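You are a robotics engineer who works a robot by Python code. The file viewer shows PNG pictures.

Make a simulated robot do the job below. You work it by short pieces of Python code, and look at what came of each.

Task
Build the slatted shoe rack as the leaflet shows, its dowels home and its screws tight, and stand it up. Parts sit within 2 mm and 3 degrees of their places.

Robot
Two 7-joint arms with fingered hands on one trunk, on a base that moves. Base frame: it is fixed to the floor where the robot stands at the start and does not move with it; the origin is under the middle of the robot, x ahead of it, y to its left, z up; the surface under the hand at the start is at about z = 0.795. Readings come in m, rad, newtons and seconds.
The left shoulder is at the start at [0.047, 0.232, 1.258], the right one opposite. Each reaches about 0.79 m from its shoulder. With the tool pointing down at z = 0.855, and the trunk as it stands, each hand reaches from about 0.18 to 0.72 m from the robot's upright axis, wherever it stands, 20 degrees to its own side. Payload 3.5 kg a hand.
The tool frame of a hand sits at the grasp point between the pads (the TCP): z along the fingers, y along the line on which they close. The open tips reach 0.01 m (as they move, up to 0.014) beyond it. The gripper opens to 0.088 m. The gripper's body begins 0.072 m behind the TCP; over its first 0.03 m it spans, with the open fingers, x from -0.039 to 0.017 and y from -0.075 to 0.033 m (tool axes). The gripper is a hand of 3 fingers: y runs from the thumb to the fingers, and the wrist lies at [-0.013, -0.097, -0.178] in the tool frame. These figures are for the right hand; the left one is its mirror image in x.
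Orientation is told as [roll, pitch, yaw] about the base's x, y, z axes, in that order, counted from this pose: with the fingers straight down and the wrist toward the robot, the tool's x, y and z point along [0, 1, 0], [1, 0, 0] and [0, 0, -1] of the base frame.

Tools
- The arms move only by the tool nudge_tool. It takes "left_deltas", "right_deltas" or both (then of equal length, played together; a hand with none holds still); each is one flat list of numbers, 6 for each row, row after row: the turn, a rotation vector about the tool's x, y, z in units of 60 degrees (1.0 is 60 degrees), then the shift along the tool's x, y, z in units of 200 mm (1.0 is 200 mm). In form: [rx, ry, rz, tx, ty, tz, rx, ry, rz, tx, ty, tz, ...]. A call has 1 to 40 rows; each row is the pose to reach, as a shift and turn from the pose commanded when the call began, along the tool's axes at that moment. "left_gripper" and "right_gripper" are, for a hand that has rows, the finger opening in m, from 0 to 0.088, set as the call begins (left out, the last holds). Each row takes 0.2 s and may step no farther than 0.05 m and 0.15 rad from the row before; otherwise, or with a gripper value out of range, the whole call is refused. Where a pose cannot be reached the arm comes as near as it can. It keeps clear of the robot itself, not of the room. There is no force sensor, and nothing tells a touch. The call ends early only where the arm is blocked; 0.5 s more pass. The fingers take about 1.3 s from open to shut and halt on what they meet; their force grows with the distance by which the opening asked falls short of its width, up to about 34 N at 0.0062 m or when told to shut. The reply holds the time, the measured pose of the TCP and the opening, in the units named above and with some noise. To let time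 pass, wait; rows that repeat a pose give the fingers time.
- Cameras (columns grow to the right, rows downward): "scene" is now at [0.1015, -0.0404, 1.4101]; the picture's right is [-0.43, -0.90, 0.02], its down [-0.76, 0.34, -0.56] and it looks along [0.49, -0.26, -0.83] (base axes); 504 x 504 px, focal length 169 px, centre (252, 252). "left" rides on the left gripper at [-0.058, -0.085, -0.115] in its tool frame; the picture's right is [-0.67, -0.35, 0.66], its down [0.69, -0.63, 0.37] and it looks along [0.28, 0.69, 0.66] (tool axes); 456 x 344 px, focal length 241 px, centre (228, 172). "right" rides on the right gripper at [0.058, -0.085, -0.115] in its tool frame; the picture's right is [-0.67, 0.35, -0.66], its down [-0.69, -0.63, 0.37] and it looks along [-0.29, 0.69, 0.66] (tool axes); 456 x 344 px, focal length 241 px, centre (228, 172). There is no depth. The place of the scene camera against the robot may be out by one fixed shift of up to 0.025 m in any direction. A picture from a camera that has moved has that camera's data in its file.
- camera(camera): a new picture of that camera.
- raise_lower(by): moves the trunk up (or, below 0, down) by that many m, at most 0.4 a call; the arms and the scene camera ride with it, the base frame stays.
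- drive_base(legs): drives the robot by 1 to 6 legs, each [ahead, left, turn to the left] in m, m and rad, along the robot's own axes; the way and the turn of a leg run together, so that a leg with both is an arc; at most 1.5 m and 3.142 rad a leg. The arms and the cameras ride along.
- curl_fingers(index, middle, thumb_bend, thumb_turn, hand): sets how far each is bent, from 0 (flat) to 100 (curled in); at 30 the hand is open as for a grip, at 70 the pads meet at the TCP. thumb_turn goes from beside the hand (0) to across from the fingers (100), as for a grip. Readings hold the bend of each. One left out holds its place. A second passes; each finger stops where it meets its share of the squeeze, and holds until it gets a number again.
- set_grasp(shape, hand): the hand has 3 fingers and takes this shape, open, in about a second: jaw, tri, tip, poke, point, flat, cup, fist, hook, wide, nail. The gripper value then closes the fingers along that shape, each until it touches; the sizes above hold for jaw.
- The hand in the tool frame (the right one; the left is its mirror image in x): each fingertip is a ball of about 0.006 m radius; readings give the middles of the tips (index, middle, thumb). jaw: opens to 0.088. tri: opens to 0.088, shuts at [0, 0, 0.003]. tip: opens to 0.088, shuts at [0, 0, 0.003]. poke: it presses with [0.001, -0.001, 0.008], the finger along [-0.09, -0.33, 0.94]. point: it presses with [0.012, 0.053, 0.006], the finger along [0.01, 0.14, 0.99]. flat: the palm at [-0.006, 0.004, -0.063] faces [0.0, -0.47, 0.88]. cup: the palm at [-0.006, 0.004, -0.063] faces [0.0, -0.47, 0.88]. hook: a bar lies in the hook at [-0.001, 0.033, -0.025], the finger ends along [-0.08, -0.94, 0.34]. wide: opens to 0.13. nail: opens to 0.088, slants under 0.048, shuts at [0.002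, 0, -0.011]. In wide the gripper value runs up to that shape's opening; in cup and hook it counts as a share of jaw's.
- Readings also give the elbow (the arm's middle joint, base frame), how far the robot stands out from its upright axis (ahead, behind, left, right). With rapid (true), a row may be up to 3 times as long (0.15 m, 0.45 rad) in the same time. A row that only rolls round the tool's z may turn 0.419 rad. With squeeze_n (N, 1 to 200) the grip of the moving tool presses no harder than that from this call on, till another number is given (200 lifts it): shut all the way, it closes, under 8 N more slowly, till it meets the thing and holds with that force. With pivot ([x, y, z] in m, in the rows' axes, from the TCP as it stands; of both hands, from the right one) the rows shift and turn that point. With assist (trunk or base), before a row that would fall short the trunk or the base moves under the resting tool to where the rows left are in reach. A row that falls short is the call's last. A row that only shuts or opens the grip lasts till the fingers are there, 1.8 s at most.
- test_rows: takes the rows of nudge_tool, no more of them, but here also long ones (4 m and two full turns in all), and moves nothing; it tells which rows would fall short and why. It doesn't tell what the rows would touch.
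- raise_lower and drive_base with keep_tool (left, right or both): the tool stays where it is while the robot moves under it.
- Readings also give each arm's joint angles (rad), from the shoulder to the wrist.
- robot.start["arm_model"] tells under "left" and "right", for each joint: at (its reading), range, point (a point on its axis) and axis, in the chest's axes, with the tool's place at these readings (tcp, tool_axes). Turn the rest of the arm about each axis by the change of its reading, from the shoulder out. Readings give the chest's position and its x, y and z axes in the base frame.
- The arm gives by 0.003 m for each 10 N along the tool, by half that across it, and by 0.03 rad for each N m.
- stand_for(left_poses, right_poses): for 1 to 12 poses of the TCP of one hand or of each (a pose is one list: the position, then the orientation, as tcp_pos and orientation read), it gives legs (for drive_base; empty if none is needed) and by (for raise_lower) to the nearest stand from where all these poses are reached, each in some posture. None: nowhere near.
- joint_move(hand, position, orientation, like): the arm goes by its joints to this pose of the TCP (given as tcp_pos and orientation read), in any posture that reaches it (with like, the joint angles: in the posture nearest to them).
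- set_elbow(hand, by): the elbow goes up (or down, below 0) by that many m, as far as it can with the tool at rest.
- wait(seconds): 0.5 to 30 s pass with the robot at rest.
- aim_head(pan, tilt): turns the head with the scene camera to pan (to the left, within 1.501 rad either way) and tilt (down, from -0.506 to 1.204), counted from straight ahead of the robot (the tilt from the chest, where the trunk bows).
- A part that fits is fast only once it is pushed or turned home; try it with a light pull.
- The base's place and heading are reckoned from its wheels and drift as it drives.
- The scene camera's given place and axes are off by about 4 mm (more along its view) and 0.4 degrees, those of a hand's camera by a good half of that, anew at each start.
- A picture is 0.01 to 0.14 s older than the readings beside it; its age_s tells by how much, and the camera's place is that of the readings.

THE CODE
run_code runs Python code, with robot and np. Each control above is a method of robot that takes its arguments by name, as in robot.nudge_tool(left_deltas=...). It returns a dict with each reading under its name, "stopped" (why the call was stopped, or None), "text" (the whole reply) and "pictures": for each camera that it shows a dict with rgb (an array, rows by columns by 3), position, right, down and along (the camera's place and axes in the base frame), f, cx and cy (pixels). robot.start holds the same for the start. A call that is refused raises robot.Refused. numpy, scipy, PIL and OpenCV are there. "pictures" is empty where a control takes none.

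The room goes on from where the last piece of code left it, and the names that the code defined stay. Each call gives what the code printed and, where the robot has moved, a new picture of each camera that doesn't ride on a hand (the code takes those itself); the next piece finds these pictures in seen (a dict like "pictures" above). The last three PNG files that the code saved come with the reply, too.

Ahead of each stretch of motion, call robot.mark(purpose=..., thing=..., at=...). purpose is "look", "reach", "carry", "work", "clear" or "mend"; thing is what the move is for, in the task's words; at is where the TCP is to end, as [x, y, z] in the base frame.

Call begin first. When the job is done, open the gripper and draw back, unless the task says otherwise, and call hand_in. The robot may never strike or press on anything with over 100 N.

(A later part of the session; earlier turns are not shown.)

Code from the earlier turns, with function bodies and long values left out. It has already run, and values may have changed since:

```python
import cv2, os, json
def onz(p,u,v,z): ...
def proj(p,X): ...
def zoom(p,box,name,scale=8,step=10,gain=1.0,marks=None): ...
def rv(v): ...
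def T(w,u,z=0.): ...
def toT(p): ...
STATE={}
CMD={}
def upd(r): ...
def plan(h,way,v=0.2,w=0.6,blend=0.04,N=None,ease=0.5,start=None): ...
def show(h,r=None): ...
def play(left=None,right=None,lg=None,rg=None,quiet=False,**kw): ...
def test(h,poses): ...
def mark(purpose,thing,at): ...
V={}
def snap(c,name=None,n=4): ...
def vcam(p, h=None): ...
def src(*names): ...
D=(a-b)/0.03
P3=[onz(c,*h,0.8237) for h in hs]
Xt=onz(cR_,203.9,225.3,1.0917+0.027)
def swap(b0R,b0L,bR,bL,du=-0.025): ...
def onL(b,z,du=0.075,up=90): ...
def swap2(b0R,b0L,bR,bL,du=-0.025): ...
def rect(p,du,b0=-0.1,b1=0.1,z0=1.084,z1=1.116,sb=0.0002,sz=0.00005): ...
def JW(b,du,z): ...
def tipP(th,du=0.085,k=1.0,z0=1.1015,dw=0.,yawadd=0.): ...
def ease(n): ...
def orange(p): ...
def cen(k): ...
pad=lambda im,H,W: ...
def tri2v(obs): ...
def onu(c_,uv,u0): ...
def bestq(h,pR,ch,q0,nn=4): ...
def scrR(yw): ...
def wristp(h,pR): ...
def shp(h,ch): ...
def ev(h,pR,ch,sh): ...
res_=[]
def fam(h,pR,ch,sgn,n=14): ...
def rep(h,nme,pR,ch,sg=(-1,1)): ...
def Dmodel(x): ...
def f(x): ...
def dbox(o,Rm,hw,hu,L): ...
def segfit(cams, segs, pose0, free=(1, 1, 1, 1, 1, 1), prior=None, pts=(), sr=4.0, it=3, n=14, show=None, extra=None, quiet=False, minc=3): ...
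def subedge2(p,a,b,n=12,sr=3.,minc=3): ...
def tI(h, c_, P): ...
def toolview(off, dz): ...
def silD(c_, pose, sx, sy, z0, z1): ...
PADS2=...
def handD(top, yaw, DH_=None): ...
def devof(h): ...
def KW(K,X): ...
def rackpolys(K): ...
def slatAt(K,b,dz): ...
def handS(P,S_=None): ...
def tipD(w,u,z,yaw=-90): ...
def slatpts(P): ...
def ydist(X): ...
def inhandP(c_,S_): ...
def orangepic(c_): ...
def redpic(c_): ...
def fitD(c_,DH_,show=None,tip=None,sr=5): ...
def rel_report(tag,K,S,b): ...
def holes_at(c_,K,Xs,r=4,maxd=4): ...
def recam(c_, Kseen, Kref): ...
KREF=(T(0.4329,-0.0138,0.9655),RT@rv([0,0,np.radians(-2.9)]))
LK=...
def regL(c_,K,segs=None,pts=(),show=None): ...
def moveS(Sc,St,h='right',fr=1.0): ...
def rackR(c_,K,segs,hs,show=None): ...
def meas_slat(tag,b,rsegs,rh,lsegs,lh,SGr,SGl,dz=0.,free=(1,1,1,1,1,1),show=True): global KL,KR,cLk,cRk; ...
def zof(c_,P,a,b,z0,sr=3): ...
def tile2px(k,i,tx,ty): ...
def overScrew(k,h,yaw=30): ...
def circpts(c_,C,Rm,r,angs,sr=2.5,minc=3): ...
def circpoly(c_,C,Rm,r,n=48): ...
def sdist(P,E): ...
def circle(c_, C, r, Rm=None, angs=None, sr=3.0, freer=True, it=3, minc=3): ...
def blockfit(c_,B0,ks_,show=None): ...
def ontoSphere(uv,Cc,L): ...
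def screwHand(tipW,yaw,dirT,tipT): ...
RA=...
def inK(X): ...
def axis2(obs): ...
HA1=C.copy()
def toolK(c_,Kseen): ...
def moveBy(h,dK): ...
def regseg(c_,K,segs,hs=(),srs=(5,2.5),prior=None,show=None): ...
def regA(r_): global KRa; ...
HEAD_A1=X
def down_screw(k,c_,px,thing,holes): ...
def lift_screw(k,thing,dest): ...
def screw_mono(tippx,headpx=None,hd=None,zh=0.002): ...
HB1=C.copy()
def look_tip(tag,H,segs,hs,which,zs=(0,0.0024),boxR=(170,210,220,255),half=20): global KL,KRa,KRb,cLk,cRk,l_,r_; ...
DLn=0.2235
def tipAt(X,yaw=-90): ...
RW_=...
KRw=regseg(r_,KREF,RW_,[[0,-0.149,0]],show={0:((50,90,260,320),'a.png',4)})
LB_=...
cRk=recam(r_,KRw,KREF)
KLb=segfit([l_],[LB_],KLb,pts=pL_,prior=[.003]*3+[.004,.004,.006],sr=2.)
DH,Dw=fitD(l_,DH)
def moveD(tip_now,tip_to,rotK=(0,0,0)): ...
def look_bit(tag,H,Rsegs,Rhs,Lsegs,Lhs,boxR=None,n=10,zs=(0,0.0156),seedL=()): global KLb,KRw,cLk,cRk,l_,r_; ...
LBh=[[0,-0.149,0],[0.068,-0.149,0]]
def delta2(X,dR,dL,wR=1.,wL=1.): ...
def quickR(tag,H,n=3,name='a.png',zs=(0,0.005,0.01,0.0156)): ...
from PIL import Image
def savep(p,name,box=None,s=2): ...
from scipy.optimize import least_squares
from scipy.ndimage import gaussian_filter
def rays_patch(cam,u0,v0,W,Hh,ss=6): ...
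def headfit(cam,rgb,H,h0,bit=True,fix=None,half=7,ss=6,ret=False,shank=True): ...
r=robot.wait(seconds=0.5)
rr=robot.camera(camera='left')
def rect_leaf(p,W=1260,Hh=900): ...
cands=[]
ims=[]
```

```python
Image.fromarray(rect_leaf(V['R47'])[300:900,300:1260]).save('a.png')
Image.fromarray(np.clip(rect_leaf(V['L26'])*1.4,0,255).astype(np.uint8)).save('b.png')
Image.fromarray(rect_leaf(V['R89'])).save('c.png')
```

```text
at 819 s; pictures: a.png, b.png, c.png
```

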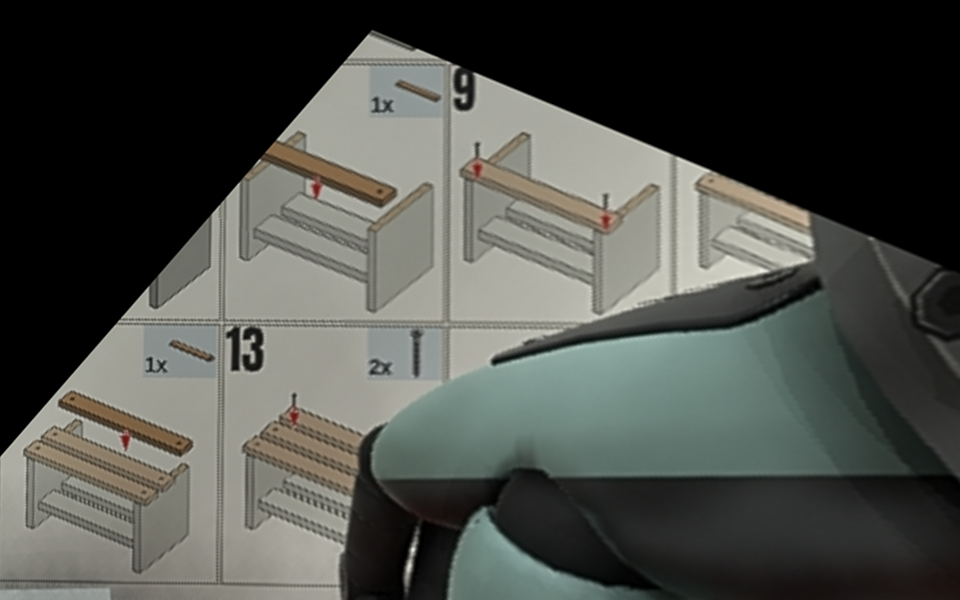

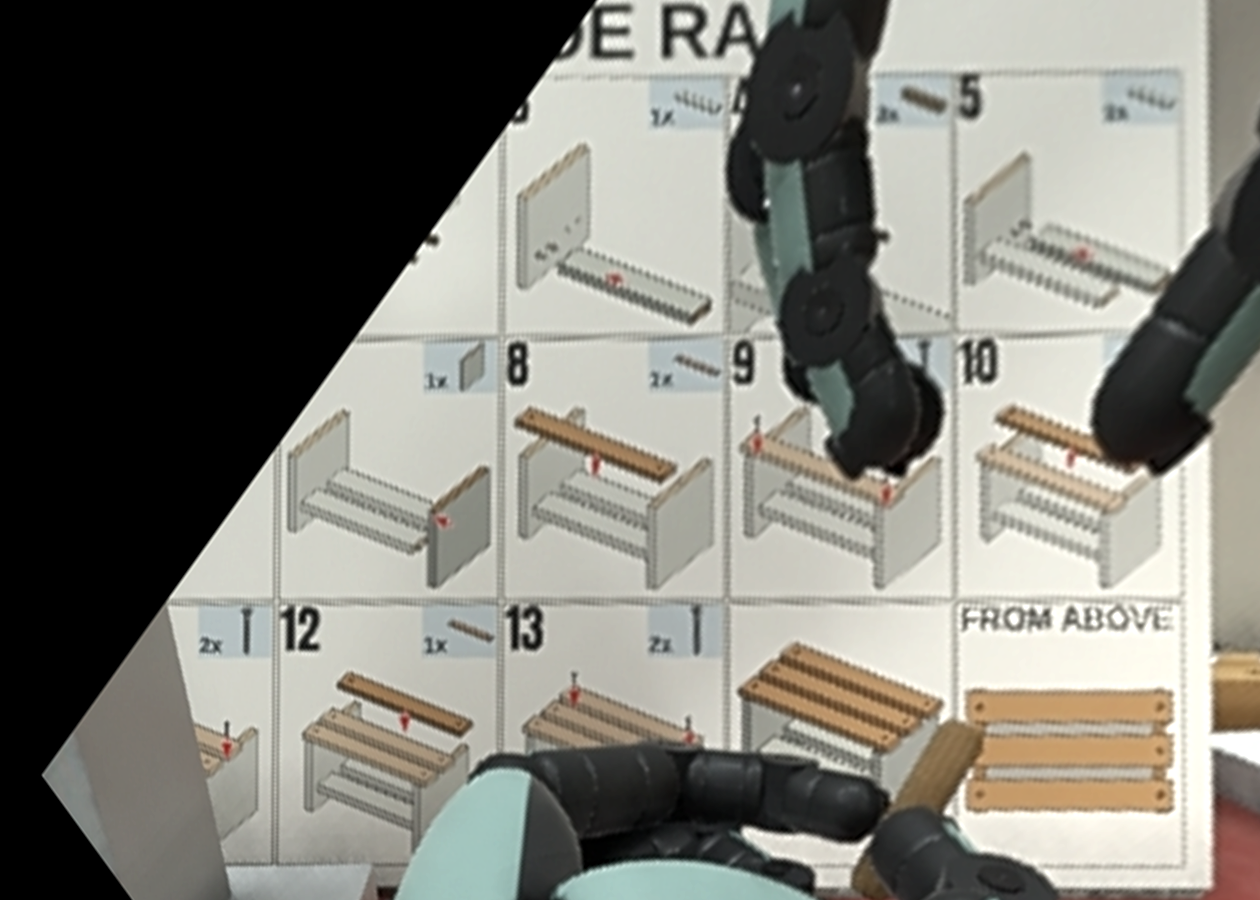

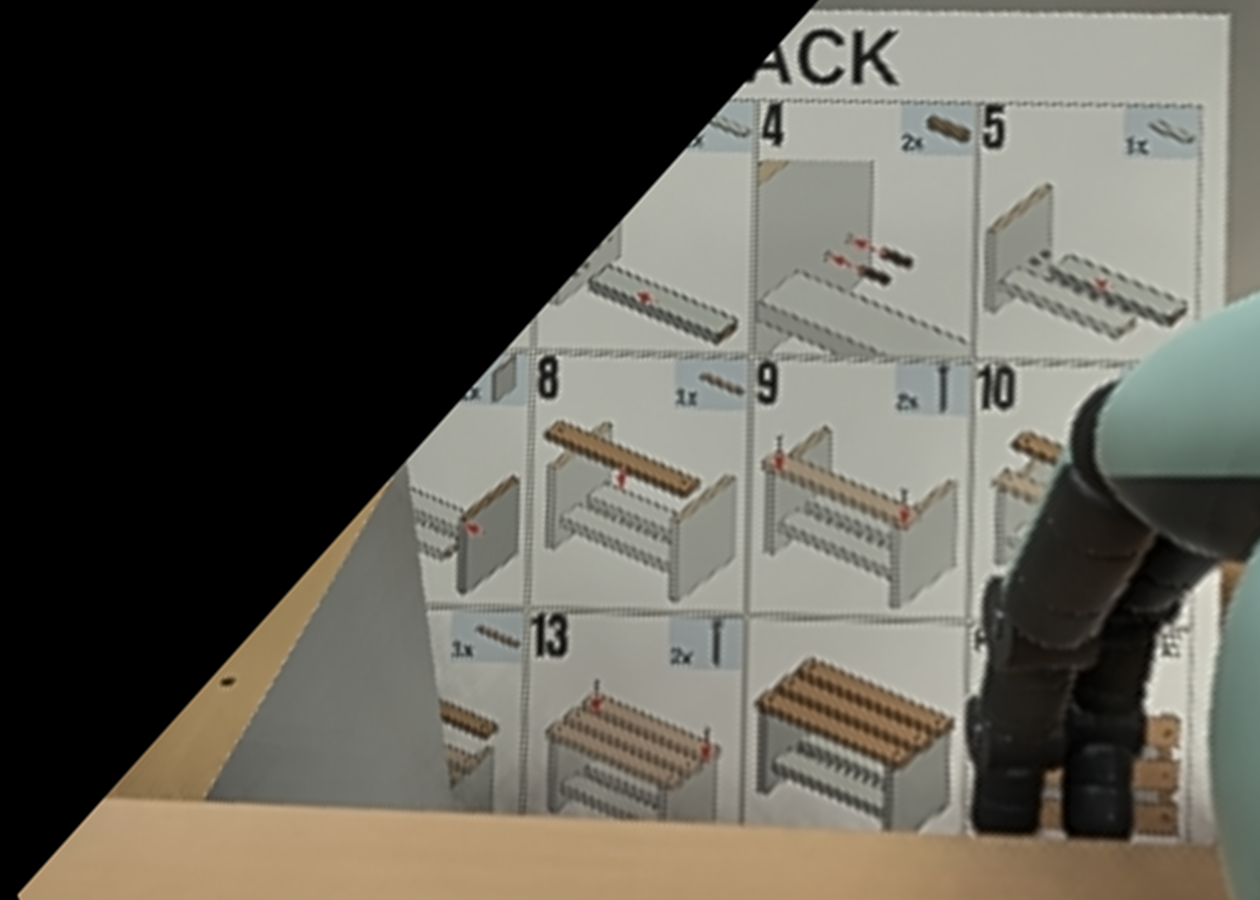

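```python
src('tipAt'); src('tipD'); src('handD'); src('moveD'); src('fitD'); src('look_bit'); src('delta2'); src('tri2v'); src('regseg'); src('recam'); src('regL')
print(DH)
mark('clear','screw of the near slat at panel B',CMD['left'][0]+np.array([0,0,0.044]))
r=play(left=plan('left',[moveBy('left',[0,0,0.044])],v=0.07))
print(STATE['left_fingertips'])
pr=snap('right','R112',n=6); pl=snap('left','L112',n=4)
r2=dict(cRk); r2['rgb']=pr['rgb']; uR=proj(cRk,HB1).astype(int)
zoom(r2,(uR[0]-14,uR[1]-22,uR[0]+22,uR[1]+14),'a.png',scale=16,gain=1.1,marks=proj(cRk,[HB1]))
savep(pr,'b.png'); savep(pl,'c.png',(256,180,416,300),6)
print(headfit(cRk,pr['rgb'],HB1,0.001,bit=False,fix=dict(ex=0,ey=0),shank=False))
```

```text
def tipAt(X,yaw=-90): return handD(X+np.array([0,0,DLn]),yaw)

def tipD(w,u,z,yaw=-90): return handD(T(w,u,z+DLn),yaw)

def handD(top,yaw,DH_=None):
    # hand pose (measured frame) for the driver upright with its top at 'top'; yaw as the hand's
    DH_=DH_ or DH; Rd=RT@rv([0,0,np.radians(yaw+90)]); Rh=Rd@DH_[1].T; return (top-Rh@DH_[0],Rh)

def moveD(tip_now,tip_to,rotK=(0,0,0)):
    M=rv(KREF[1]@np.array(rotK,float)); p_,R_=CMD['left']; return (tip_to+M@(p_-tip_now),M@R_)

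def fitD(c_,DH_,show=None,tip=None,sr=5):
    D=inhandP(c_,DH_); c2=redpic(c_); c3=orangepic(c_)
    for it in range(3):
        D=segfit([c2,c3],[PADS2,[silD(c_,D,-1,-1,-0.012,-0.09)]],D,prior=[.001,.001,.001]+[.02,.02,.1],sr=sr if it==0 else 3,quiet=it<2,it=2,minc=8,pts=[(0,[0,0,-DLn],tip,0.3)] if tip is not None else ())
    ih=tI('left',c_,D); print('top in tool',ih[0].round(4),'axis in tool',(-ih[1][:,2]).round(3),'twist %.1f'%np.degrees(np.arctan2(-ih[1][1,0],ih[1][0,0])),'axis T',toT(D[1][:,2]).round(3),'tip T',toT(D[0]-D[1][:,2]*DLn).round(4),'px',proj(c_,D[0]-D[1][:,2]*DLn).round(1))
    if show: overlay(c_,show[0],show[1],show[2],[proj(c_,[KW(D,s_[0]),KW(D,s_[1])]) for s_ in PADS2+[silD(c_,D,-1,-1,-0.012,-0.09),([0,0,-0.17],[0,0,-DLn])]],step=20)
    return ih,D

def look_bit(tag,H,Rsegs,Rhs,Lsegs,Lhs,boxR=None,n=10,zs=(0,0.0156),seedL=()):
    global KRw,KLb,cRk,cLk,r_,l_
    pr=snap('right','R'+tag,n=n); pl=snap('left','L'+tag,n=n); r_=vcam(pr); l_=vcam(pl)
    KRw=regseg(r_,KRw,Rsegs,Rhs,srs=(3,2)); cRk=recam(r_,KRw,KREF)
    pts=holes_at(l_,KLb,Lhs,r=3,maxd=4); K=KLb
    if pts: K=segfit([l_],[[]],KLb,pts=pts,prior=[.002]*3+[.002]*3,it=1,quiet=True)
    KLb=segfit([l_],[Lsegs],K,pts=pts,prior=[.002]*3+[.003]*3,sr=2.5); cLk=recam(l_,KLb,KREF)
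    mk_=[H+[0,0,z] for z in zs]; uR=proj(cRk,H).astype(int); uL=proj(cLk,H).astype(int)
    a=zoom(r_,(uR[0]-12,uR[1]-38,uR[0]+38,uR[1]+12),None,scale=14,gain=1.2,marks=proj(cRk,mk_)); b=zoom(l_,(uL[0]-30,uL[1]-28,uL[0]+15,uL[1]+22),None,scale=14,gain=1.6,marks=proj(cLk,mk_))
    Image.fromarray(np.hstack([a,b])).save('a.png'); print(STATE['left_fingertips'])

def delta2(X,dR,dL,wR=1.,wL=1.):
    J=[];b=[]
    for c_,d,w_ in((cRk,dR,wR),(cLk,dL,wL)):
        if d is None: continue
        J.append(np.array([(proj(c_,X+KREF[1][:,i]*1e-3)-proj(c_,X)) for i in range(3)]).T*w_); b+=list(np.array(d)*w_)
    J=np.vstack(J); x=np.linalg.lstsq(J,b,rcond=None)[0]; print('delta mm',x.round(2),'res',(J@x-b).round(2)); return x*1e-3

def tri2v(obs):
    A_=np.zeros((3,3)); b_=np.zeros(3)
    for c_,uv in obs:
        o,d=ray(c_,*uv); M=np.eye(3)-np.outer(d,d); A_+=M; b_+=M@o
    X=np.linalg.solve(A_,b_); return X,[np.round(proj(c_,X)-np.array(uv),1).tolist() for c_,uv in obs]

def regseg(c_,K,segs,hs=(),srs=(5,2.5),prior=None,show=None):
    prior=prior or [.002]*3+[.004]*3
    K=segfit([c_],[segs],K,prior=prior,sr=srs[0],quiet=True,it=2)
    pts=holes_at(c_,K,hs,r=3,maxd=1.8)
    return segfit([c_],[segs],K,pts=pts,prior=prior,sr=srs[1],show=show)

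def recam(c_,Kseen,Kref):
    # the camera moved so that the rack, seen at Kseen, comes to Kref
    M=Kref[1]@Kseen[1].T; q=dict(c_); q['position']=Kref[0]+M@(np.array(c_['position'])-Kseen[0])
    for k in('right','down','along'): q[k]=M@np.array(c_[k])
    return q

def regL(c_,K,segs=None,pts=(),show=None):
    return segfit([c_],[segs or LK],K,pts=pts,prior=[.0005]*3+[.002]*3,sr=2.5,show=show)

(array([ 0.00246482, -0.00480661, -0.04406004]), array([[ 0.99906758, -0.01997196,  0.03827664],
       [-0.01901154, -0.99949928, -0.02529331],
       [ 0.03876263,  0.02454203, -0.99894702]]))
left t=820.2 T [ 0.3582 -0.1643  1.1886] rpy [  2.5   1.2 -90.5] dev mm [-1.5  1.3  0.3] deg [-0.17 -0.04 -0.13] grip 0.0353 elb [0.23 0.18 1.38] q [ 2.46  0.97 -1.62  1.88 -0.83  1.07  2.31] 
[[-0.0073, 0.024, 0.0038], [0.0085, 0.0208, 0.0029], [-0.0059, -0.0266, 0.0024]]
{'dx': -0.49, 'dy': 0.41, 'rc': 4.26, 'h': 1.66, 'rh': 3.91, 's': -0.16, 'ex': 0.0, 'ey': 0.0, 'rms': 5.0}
at 820 s; pictures: scene, a.png, b.png, c.png
```

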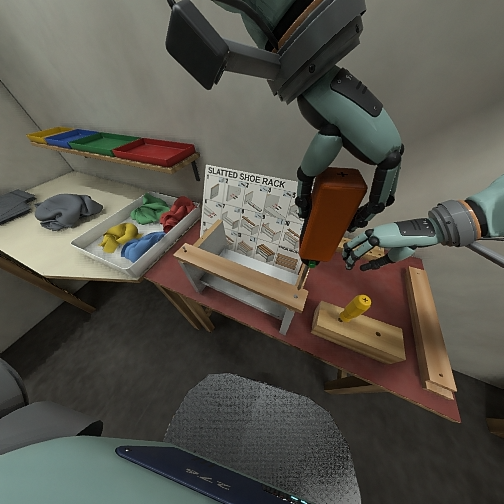

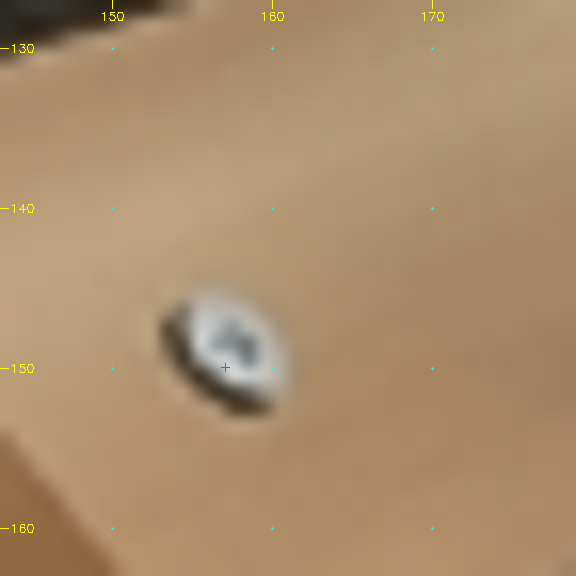

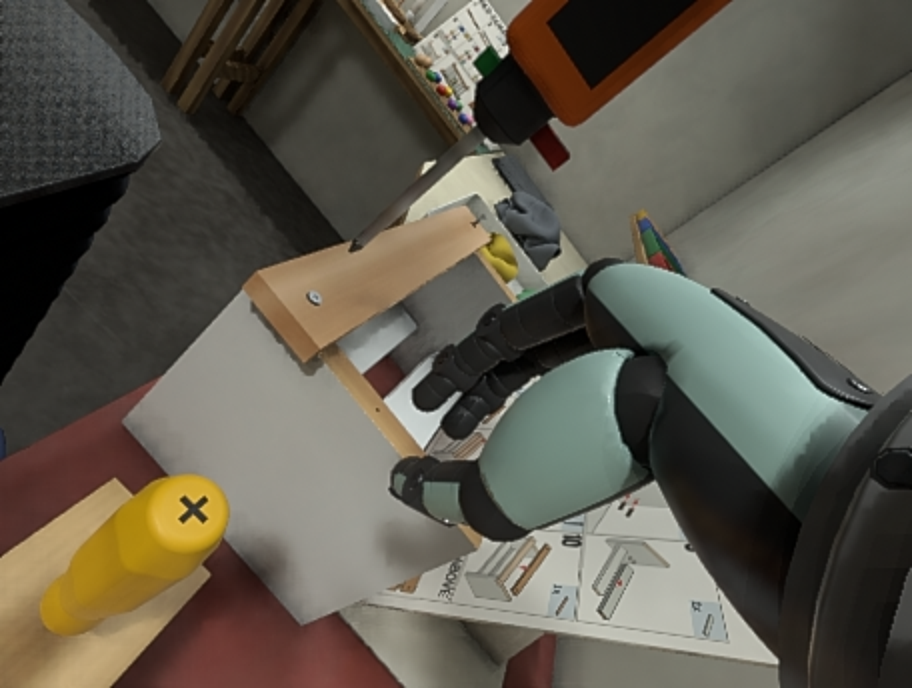

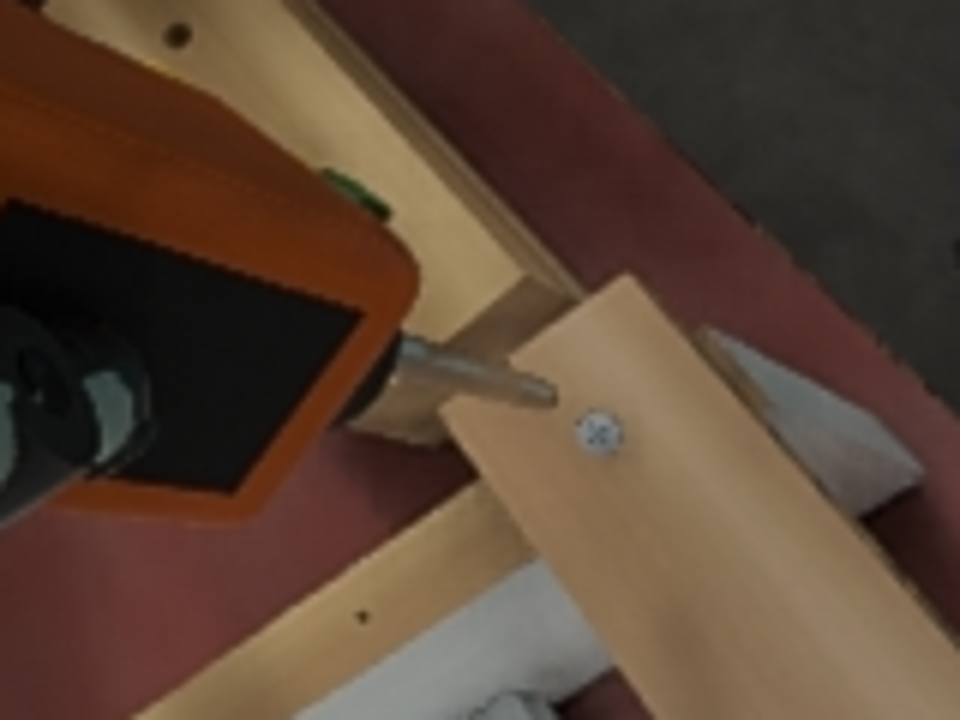

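```python
pr=snap('right','R112',n=12); pl=snap('left','L112',n=12)
r_=vcam(pr); l_=vcam(pl)
def mk_model(cam,rgb,H,half=7,ss=8):
    uc=proj(cam,H); u0,v0=int(uc[0])-half,int(uc[1])-half; W=2*half+1
    U,Vv=rays_patch(cam,u0,v0,W,W,ss)
    o=np.array(cam['position']); D=(np.array(cam['along'])[None,None]+((U-cam['cx'])/cam['f'])[...,None]*np.array(cam['right'])+((Vv-cam['cy'])/cam['f'])[...,None]*np.array(cam['down']))
    img=np.asarray(rgb,float)[v0:v0+W,u0:u0+W]
    hit=lambda z:o[:2]+D[...,:2]*((z-o[2])/D[...,2])[...,None]
    sm=lambda d:np.clip(0.5-d/0.00025,0,1)
    yy,xx=np.mgrid[0:W,0:W]/W-0.5
    def f(dx,dy,s,k,ex,ey,h,rc,rh,dark):
        c=H[:2]+np.array([dx,dy])*1e-3; ch=c+(KREF[1]@np.array([ex,ey,0]))[:2]*1e-3; zh=H[2]+h*1e-3
        Ls=[sm(np.linalg.norm(hit(H[2])-c,axis=-1)-rc*1e-3),sm(np.linalg.norm(hit(zh)-ch,axis=-1)-rh*1e-3),sm(np.linalg.norm(hit(zh)-ch,axis=-1)-0.0017)]
        vis=[]; rem=np.ones_like(Ls[0])
        for L in Ls[::-1]: vis.append(L*rem); rem=rem*(1-L)
        def dn(a):
            b=gaussian_filter(a,abs(s)*ss+1e-3).reshape(W,ss,W,ss).mean((1,3)); return b+k*(b-gaussian_filter(b,1.0,mode='nearest'))
        cr,hd,dk=[dn(v) for v in vis]; bg=dn(rem)
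        A=np.stack([c_.ravel() for c_ in (cr,hd,bg+dark*dk,bg*xx,bg*yy)],1); y=img.reshape(-1,3)
        co=np.linalg.lstsq(A,y,rcond=None)[0]; f.m=(A@co).reshape(W,W,3); return (A@co-y).ravel()
    f.img=img
    return f
HL=onz(l_,356.0,252.2,HB1[2]); HR=onz(r_,157.2,149.4,HB1[2])
fR=mk_model(r_,pr['rgb'],HR); fL=mk_model(l_,pl['rgb'],HL)
for dark in (0.1,0.25):
  def res(x): return np.r_[fR(*x[0:4],*x[8:13],dark),1.5*fL(*x[4:8],*x[8:13],dark)]
  s=least_squares(res,[0,0,0.3,0.3,0,0,0.3,0.3,0,0.3,1.0,4.2,4.0],jac='3-point',diff_step=None)
  print(dark,s.x.round(2),np.sqrt(np.mean(s.fun**2)).round(2))
res(s.x)
Image.fromarray(np.hstack([cv2.resize(np.clip(x,0,255).astype(np.uint8),(300,300),interpolation=cv2.INTER_NEAREST) for x in (fR.img,fR.m,fL.img*1.4,fL.m*1.4)])).save('a.png')
zoom(pr,(220,90,260,130),'b.png',scale=16,gain=1.2,marks=proj(cRk,[HA1,HA1+[0,0,0.016]]))
```

```text
0.1 [-0.23  0.01  0.41  0.28  0.17  0.14 -0.02 -0.8  -0.08  0.09  1.04  4.26
  3.94] 7.23
0.25 [-0.25 -0.21  0.27  0.07  0.16  0.18  0.   -0.8  -0.11  0.12  1.28  4.28
  3.91] 7.11
at 820 s; pictures: a.png, b.png
```

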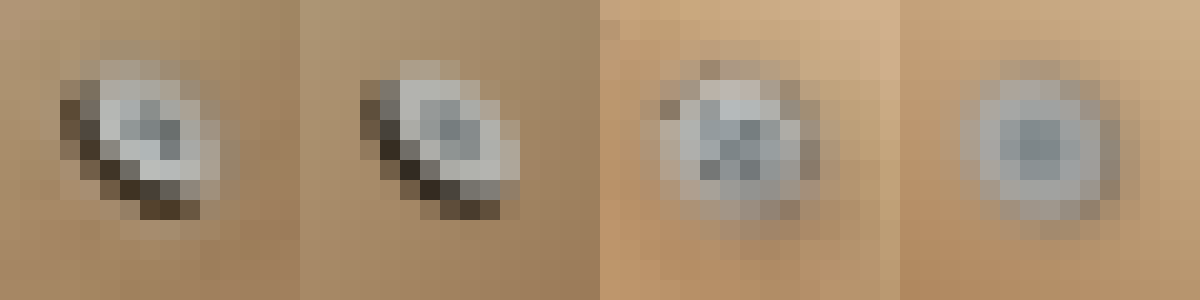

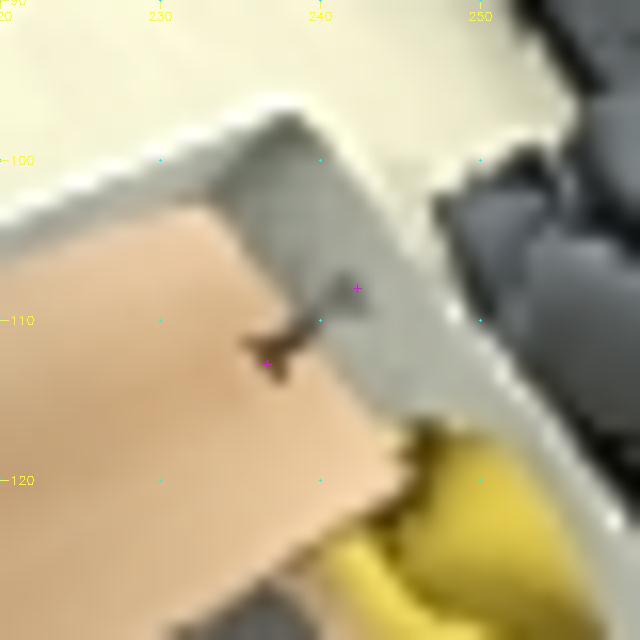

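```python
print('RW_',np.round(np.array([np.r_[s[0],s[1]] for s in RW_]),4)); print('LB_',np.round(np.array([np.r_[s[0],s[1]] for s in LB_]),4)); print('LK',np.round(np.array([np.r_[s[0],s[1]] for s in LK]),4))
print('RA',np.round(np.array([np.r_[s[0],s[1]] for s in RA]),4)); 
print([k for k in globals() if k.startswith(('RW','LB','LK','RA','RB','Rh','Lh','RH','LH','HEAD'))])
a=zoom(r_,(160,95,205,140),None,scale=14,gain=1.2); b=zoom(l_,(320,222,365,267),None,scale=14,gain=1.6)
Image.fromarray(np.hstack([a,b])).save('a.png')
DH2,D_=fitD(l_,DH,show=((170,130,370,290),'b.png',5))
```

```text
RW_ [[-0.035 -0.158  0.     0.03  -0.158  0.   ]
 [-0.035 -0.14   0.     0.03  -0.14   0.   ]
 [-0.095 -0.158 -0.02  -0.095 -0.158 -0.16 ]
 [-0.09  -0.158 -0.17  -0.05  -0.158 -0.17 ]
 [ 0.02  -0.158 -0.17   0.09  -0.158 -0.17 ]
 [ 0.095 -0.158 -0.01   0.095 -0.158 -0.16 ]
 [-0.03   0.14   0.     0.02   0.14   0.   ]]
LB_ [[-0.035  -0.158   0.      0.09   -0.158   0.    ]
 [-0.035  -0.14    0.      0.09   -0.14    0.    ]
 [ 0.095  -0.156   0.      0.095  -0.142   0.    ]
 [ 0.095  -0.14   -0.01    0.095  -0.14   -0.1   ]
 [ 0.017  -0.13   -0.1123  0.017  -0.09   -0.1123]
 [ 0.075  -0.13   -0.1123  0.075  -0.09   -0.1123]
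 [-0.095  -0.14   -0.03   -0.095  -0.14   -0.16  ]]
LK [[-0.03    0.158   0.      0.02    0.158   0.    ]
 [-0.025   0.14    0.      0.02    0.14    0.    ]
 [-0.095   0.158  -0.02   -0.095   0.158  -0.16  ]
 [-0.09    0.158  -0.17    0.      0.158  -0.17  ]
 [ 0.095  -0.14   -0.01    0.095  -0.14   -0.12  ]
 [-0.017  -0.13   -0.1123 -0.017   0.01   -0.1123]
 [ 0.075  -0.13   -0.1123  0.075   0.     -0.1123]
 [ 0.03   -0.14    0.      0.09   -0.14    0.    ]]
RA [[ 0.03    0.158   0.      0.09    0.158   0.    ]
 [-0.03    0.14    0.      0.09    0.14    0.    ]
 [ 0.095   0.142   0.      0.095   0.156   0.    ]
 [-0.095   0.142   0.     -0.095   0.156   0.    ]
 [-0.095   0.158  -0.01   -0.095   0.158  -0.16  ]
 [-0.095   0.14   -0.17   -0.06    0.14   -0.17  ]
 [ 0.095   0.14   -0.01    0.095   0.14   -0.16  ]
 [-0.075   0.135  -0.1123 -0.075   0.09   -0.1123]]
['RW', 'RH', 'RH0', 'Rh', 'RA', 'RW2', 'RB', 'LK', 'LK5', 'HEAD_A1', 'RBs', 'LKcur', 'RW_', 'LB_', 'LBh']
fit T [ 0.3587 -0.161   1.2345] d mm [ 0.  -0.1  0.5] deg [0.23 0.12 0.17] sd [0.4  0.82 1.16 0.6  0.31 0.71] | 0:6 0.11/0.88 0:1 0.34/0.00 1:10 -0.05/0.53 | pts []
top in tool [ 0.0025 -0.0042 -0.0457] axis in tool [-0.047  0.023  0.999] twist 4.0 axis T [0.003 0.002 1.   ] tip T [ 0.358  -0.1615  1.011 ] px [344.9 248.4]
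at 820 s; pictures: a.png, b.png
```

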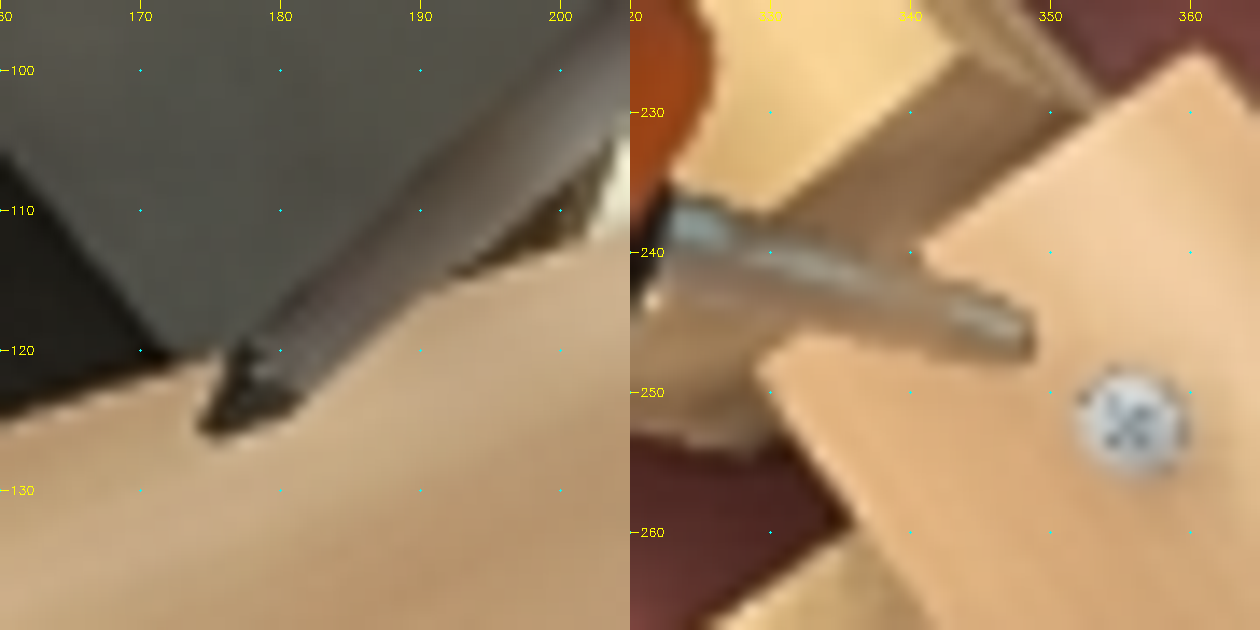

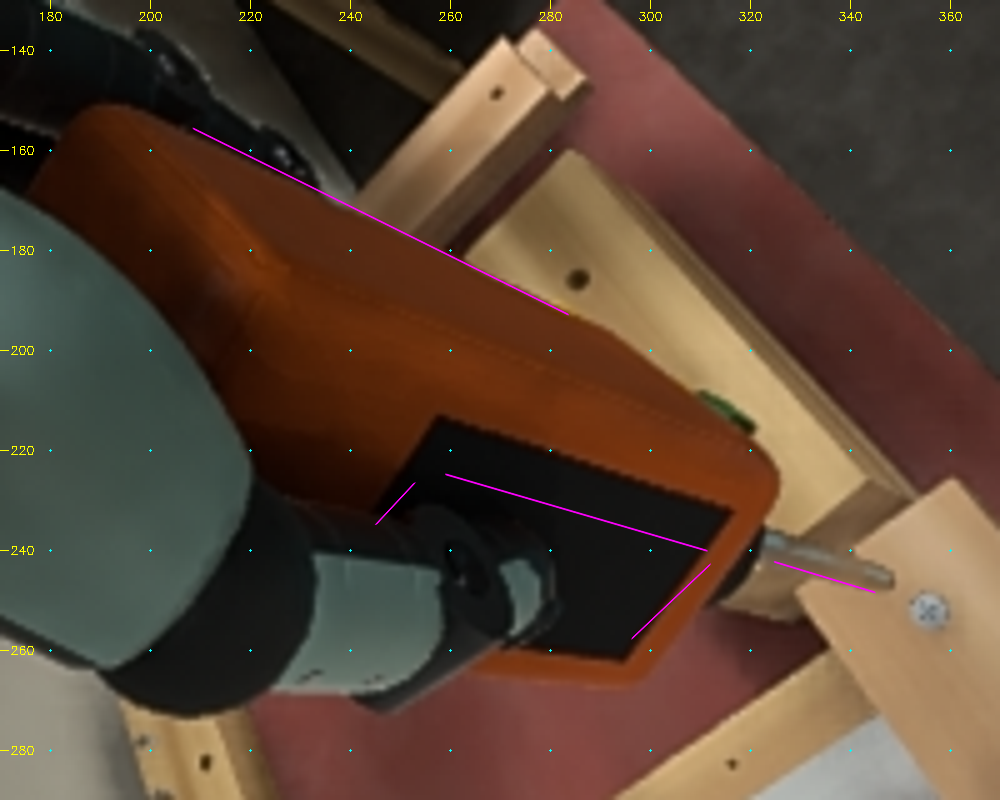

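```python
print(np.round(np.array([np.r_[s[0],s[1]] for s in PADS2]),4)); print(LBh); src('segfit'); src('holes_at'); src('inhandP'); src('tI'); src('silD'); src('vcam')
KRw=regseg(r_,KRw,RW_,[(0,-0.149,0)],srs=(3,2)); cRk=recam(r_,KRw,KREF)
print(proj(l_,[KW(KLb,h) for h in LBh]), proj(l_,[KW(KREF,h) for h in LBh]))
```

```text
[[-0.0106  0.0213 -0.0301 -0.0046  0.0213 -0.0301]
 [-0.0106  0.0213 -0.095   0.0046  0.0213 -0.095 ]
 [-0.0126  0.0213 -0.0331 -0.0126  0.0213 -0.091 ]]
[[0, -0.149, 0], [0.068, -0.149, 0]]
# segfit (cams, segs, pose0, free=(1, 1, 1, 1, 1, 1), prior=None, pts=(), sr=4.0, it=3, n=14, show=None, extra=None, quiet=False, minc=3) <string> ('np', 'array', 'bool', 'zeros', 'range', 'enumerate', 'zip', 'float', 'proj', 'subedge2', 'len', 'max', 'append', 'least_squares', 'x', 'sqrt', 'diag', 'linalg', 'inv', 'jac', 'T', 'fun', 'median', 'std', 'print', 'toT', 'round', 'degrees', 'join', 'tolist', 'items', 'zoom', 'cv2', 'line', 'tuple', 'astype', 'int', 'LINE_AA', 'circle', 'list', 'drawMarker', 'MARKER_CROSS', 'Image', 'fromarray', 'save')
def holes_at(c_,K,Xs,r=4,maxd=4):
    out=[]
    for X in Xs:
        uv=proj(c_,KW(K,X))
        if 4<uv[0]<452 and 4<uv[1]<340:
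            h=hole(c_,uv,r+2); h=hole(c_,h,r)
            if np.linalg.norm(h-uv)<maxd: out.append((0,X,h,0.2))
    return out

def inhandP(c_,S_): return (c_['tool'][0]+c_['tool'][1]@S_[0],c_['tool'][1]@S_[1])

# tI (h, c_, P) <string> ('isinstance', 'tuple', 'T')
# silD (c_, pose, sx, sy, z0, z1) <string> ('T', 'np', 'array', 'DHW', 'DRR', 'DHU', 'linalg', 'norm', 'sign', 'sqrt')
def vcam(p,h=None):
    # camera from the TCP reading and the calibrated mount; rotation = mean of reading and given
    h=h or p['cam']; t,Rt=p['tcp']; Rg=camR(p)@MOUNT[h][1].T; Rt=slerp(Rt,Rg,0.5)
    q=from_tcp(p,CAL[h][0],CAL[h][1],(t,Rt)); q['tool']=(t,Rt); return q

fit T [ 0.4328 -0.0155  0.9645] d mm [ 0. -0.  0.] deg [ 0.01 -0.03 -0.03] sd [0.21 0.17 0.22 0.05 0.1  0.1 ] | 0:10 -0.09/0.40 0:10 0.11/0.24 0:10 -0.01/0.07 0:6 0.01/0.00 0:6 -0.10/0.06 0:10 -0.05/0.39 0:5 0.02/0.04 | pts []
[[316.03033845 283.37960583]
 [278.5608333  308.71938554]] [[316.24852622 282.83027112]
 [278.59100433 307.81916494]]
at 820 s; pictures: none, as the robot has not moved
```

```python
pts=holes_at(l_,KLb,LBh,r=3,maxd=4)
K=segfit([l_],[[]],KLb,pts=pts,prior=[.002]*3+[.002]*3,it=1,quiet=True)
KLb=segfit([l_],[LB_],K,pts=pts,prior=[.002]*3+[.003]*3,sr=2.5); cLk=recam(l_,KLb,KREF)
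print('screw head px pred',proj(cLk,HB1+[0,0,0.001]),proj(cRk,HB1+[0,0,0.001]))
Xt,res_=tri2v([(cRk,(174.6,126.0)),(cLk,(348.1,246.0))]); print('tip',inK(KREF,Xt) if True else None,res_, toT(Xt))
Xh,res_=tri2v([(cRk,(157.6,148.4)),(cLk,(356.0,252.2))]); print('head',inK(KREF,Xh),res_)
D=inhandP(cLk if False else l_,DH)
P3=[(0,[-0.0126,0.0213,-0.0301],(258,213),0.5),(0,[-0.0126,0.0213,-0.095],(316,232),0.5),(0,[0.0126,0.0213,-0.095],(295,262),0.5),(0,[0,0,-DLn],(348.1,246.0),0.3)]
D=segfit([l_],[[]],D,pts=P3,prior=[.003,.003,.003,.04,.04,.4],it=1)
DH2,D_=fitD(l_,tI('left',l_,D),show=((170,130,370,290),'b.png',5),tip=(348.1,246.0),sr=3)
```

```text
fit T [ 0.4312 -0.0136  0.9663] d mm [-0.3 -0.1  0.9] deg [-0.06  0.01  0.02] sd [0.42 0.2  0.81 0.14 0.13 0.09] | 0:12 0.03/0.06 0:12 0.02/0.38 0:4 -0.04/0.05 0:6 0.06/0.05 0:5 0.19/0.05 0:4 -0.16/0.09 0:5 -0.23/0.63 | pts [[-0.3, -0.2]]
screw head px pred [354.94089695 251.87489245] [157.24436634 149.19487997]
Traceback (most recent call last):
  File "code521", line 5, in <module>
    Xt,res_=tri2v([(cRk,(174.6,126.0)),(cLk,(348.1,246.0))]); print('tip',inK(KREF,Xt) if True else None,res_, toT(Xt))
                                                                          ~~~^^^^^^^^^
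TypeError: inK() takes 1 positional argument but 2 were given
at 820 s; pictures: none, as the robot has not moved
```

```python
Xt,res_=tri2v([(cRk,(174.6,126.0)),(cLk,(348.1,246.0))]); print('tip',inK(Xt),res_, toT(Xt))
Xh,res_=tri2v([(cRk,(157.6,148.4)),(cLk,(356.0,252.2))]); print('head',inK(Xh),res_)
D=inhandP(l_,DH)
P3=[(0,[-0.0126,0.0213,-0.0301],(258,213),0.5),(0,[-0.0126,0.0213,-0.095],(316,232),0.5),(0,[0.0126,0.0213,-0.095],(295,262),0.5),(0,[0,0,-DLn],(348.1,246.0),0.3)]
D=segfit([l_],[[]],D,pts=P3,prior=[.003,.003,.003,.04,.04,.4],it=1)
DH2,D_=fitD(l_,tI('left',l_,D),show=((170,130,370,290),'b.png',5),tip=(348.1,246.0),sr=3)
```

```text
tip [-0.07210762 -0.14973322  0.0491224 ] [[-0.1, -0.0], [-0.0, 0.1]] [ 0.35330929 -0.15969333  1.0146224 ]
head [-0.06803483 -0.14859523  0.0152226 ] [[-0.1, -0.1], [-0.1, 0.1]]
fit T [ 0.3587 -0.1625  1.2335] d mm [-0.  -2.1  0.7] deg [ 0.58  1.52 12.39] sd [1.1  1.3  2.01 0.24 0.22 1.21] |  | pts [[-0.4, 0.1], [0.6, 0.2], [0.3, -0.7], [-0.1, 0.1]]
fit T [ 0.3575 -0.1617  1.2351] d mm [-0.1  0.1  0.2] deg [-0.05 -0.01  0.02] sd [0.25 0.47 0.63 0.15 0.13 0.24] | 0:4 -0.01/0.04 0:6 0.01/0.11 0:10 0.00/0.13 1:10 0.21/0.60 | pts [[-0.2, 0.5]]
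top in tool [ 0.0013 -0.0035 -0.0464] axis in tool [-0.059  0.017  0.998] twist 12.8 axis T [ 0.016 -0.004  1.   ] tip T [ 0.3539 -0.1609  1.0116] px [347.9 246.5]
at 820 s; pictures: b.png
```

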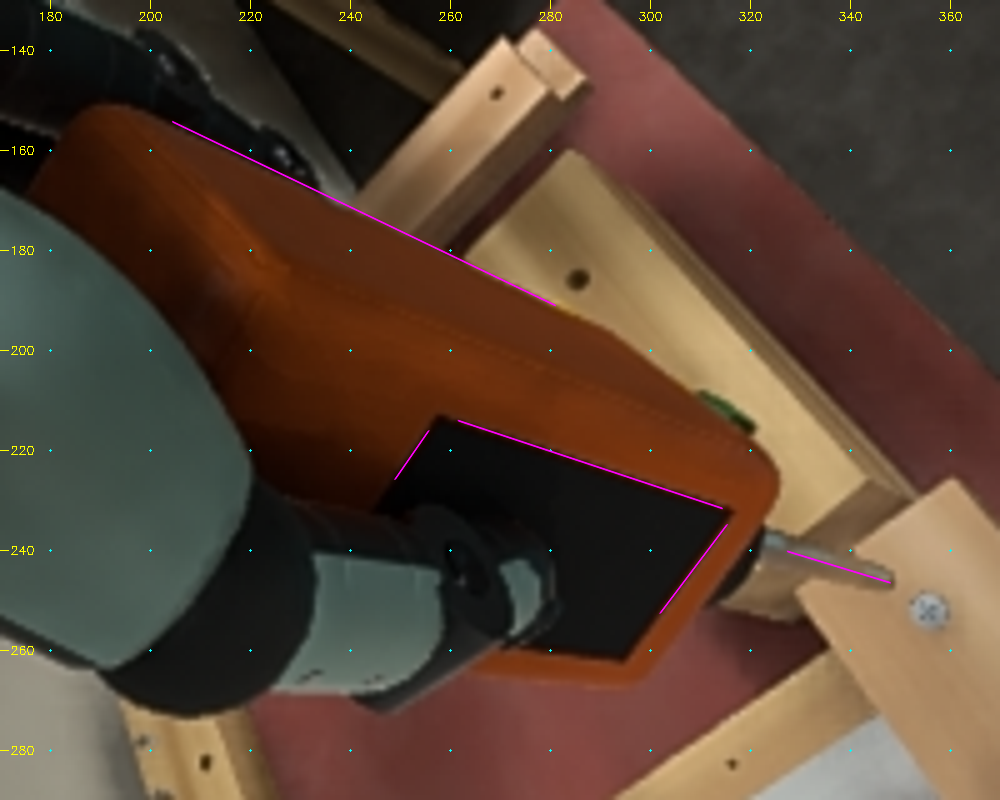

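```python
DH=DH2
tipH=l_['tool'][1].T@(Xt-l_['tool'][0]); print('tipH',tipH.round(4),'HEAD_A1',HEAD_A1, inK(HEAD_A1) if np.linalg.norm(HEAD_A1)>0.5 else '')
def minrot(a,b):
    a=a/np.linalg.norm(a); b=b/np.linalg.norm(b); c=np.cross(a,b); s=np.linalg.norm(c)
    return rv(c/s*np.arctan2(s,a@b)) if s>1e-9 else np.eye(3)
def handTip(X,R0=None):
    R0=CMD['left'][1] if R0 is None else R0
    R_=minrot(R0@DH[1][:,2],np.array([0,0,1.]))@R0
    return (X-R_@tipH,R_)
hd=HEAD_A1 if np.linalg.norm(HEAD_A1)>0.5 else KW(KREF,HEAD_A1)
way=[handTip(KW(KREF,[-0.069,0.10,0.050])),handTip(hd+[0,0,0.011])]
rows=plan('left',way,v=0.16)
print(len(rows)); test(left=rows) if False else None
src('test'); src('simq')
```

```text
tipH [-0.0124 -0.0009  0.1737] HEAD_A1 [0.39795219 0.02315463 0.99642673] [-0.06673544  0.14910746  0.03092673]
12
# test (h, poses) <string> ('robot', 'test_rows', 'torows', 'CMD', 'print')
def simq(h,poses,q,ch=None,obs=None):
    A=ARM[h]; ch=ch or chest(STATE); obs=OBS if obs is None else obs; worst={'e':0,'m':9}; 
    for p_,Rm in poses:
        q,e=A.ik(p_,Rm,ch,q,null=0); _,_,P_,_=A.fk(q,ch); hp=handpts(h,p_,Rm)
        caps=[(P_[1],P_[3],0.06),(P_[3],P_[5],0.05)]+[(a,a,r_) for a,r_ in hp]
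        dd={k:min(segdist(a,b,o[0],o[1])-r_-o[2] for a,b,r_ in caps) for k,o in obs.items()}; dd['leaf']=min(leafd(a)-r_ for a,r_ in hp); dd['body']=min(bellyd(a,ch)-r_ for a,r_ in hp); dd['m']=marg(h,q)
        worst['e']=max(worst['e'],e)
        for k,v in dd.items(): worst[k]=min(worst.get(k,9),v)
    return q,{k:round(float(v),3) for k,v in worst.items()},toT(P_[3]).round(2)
at 820 s; pictures: none, as the robot has not moved
```

```python
test('left',rows)
mark('carry','power driver to the screw of the near slat at panel A',way[-1][0])
r=play(left=rows)
pr=snap('right','R113',n=10); pl=snap('left','L113',n=10); r_=vcam(pr); l_=vcam(pl)
savep(pl,'b.png')
mk_=[HA1,hd]
uR=proj(cRk,HA1).astype(int); uL=proj(l_,HA1).astype(int)
a=zoom(r_,(uR[0]-8,uR[1]-27,uR[0]+27,uR[1]+8),None,scale=18,gain=1.1,marks=proj(cRk,mk_)); b=zoom(l_,(uL[0]-25,uL[1]-21,uL[0]+10,uL[1]+14),None,scale=18,gain=1.6,marks=proj(l_,mk_))
Image.fromarray(np.hstack([a,b])).save('a.png')
```

```text
every row is in reach
left fingertips at the last pose, as now bent (base frame): [[0.385, -0.001, 1.176], [0.4, -0.003, 1.178], [0.401, 0.047, 1.178]]
left t=823.7 T [0.3758 0.1355 1.1808] rpy [  3.7   0.8 -90.5] dev mm [-0.1  0.9 -0.7] deg [-0.19 -0.27 -0.1 ] grip 0.0347 elb [0.11 0.32 1.29] q [ 2.3   1.62 -1.75  1.76 -1.07  1.74  1.45]
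at 824 s; pictures: scene, b.png, a.png
```

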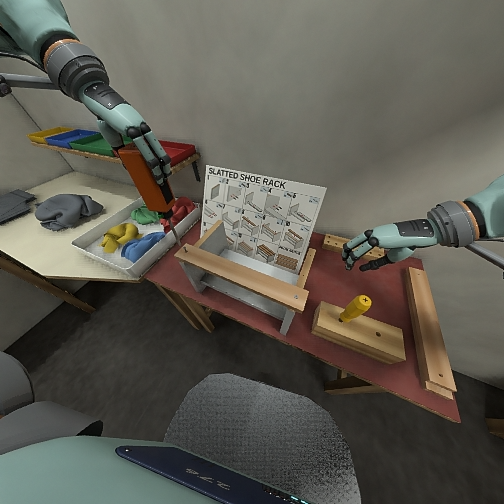

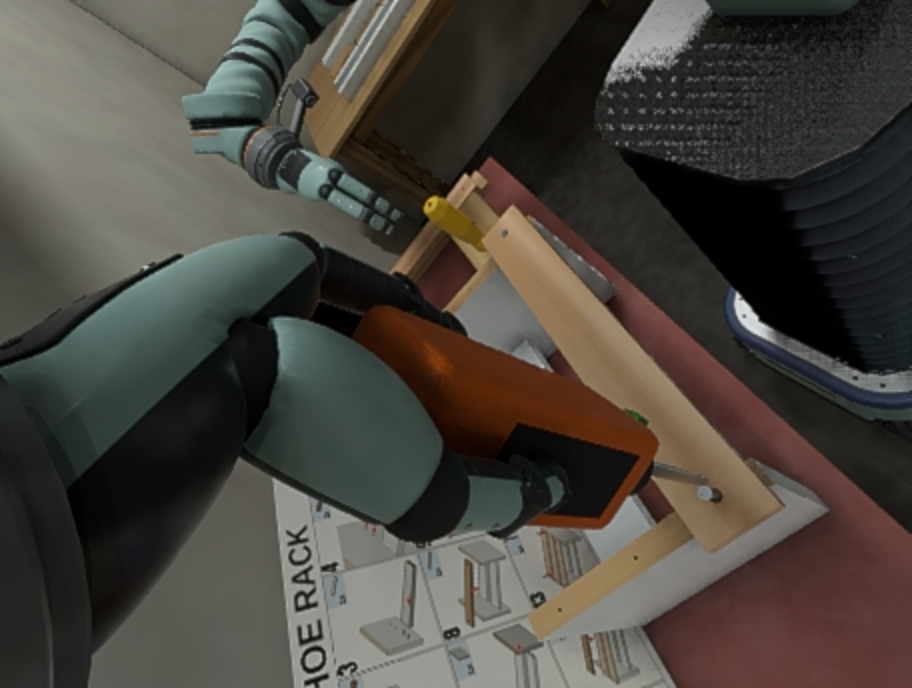

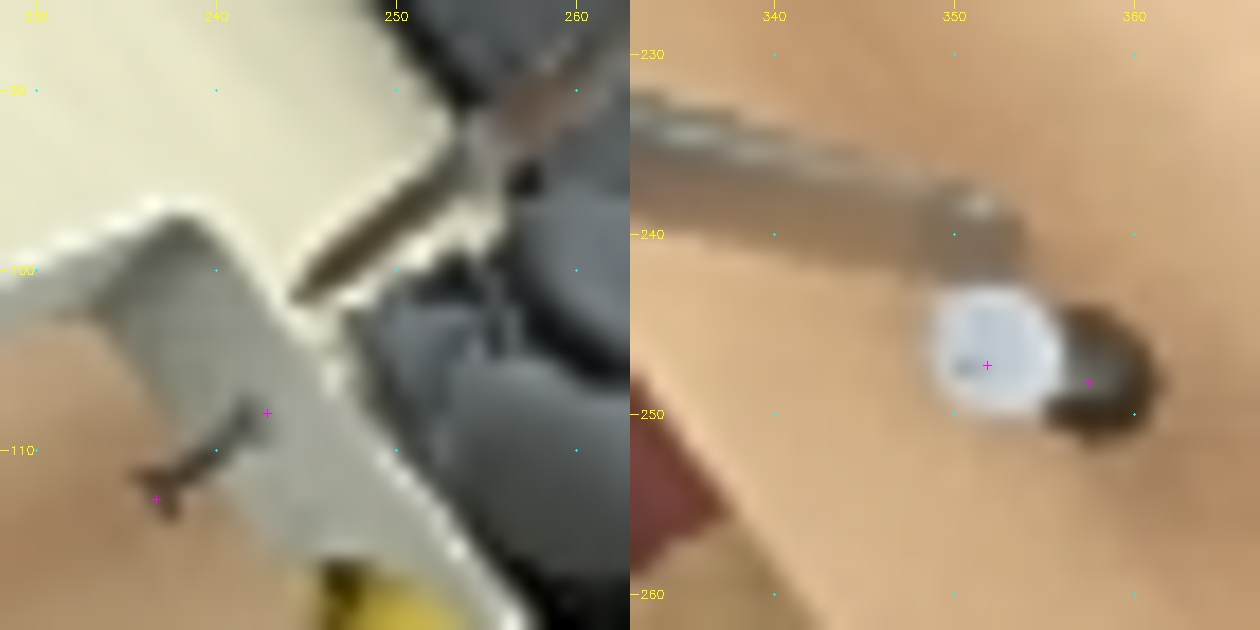

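```python
print(STATE['left_fingertips'],STATE['left_bend'])
LA_=[([-0.035,0.158,0],[0.09,0.158,0]),([-0.035,0.14,0],[0.09,0.14,0]),([0.095,0.142,0],[0.095,0.156,0]),([-0.09,0.158,-0.17],[0.0,0.158,-0.17]),([-0.095,0.158,-0.02],[-0.095,0.158,-0.16]),([-0.095,-0.14,-0.03],[-0.095,-0.14,-0.16])]
LAh=[[0,0.149,0],[0.068,0.149,0]]
KLa=KREF
pts=holes_at(l_,KLa,LAh,r=3,maxd=4); print(pts)
K=segfit([l_],[[]],KLa,pts=pts,prior=[.002]*3+[.002]*3,it=1,quiet=True)
KLa=segfit([l_],[LA_],K,pts=pts,prior=[.002]*3+[.003]*3,sr=2.5,show=[((230,90,430,330),'b.png',4)]); cLk=recam(l_,KLa,KREF)
D=inhandP(l_,DH)
D=segfit([l_],[[]],D,pts=[(0,[0,0,-DLn],(352.8,240.4),0.3)],prior=[.0005,.0005,.0005,.04,.04,.01],it=1)
DH2,D_=fitD(l_,tI('left',l_,D),show=((170,130,370,290),'c.png',5),tip=(352.8,240.4),sr=5)
```

```text
[[-0.0073, 0.024, 0.0038], [0.0068, 0.0199, 0.0031], [-0.008, -0.0269, 0.0029]] [53.0, 57.0, 55.0, 95.0]
[]
fit T [ 0.4322 -0.0139  0.9675] d mm [-0.7 -0.1  2. ] deg [-0.26  0.1   0.04] sd [0.22 0.13 0.41 0.05 0.12 0.04] | 0:14 0.11/0.11 0:14 -0.14/0.21 0:14 -0.09/0.54 0:14 -0.00/0.09 0:14 0.01/0.13 0:14 -0.09/0.37 | pts []
Traceback (most recent call last):
  File "code525", line 7, in <module>
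    KLa=segfit([l_],[LA_],K,pts=pts,prior=[.002]*3+[.003]*3,sr=2.5,show=[((230,90,430,330),'b.png',4)]); cLk=recam(l_,KLa,KREF)
AttributeError: 'list' object has no attribute 'items'
at 824 s; pictures: none, as the robot has not moved
```

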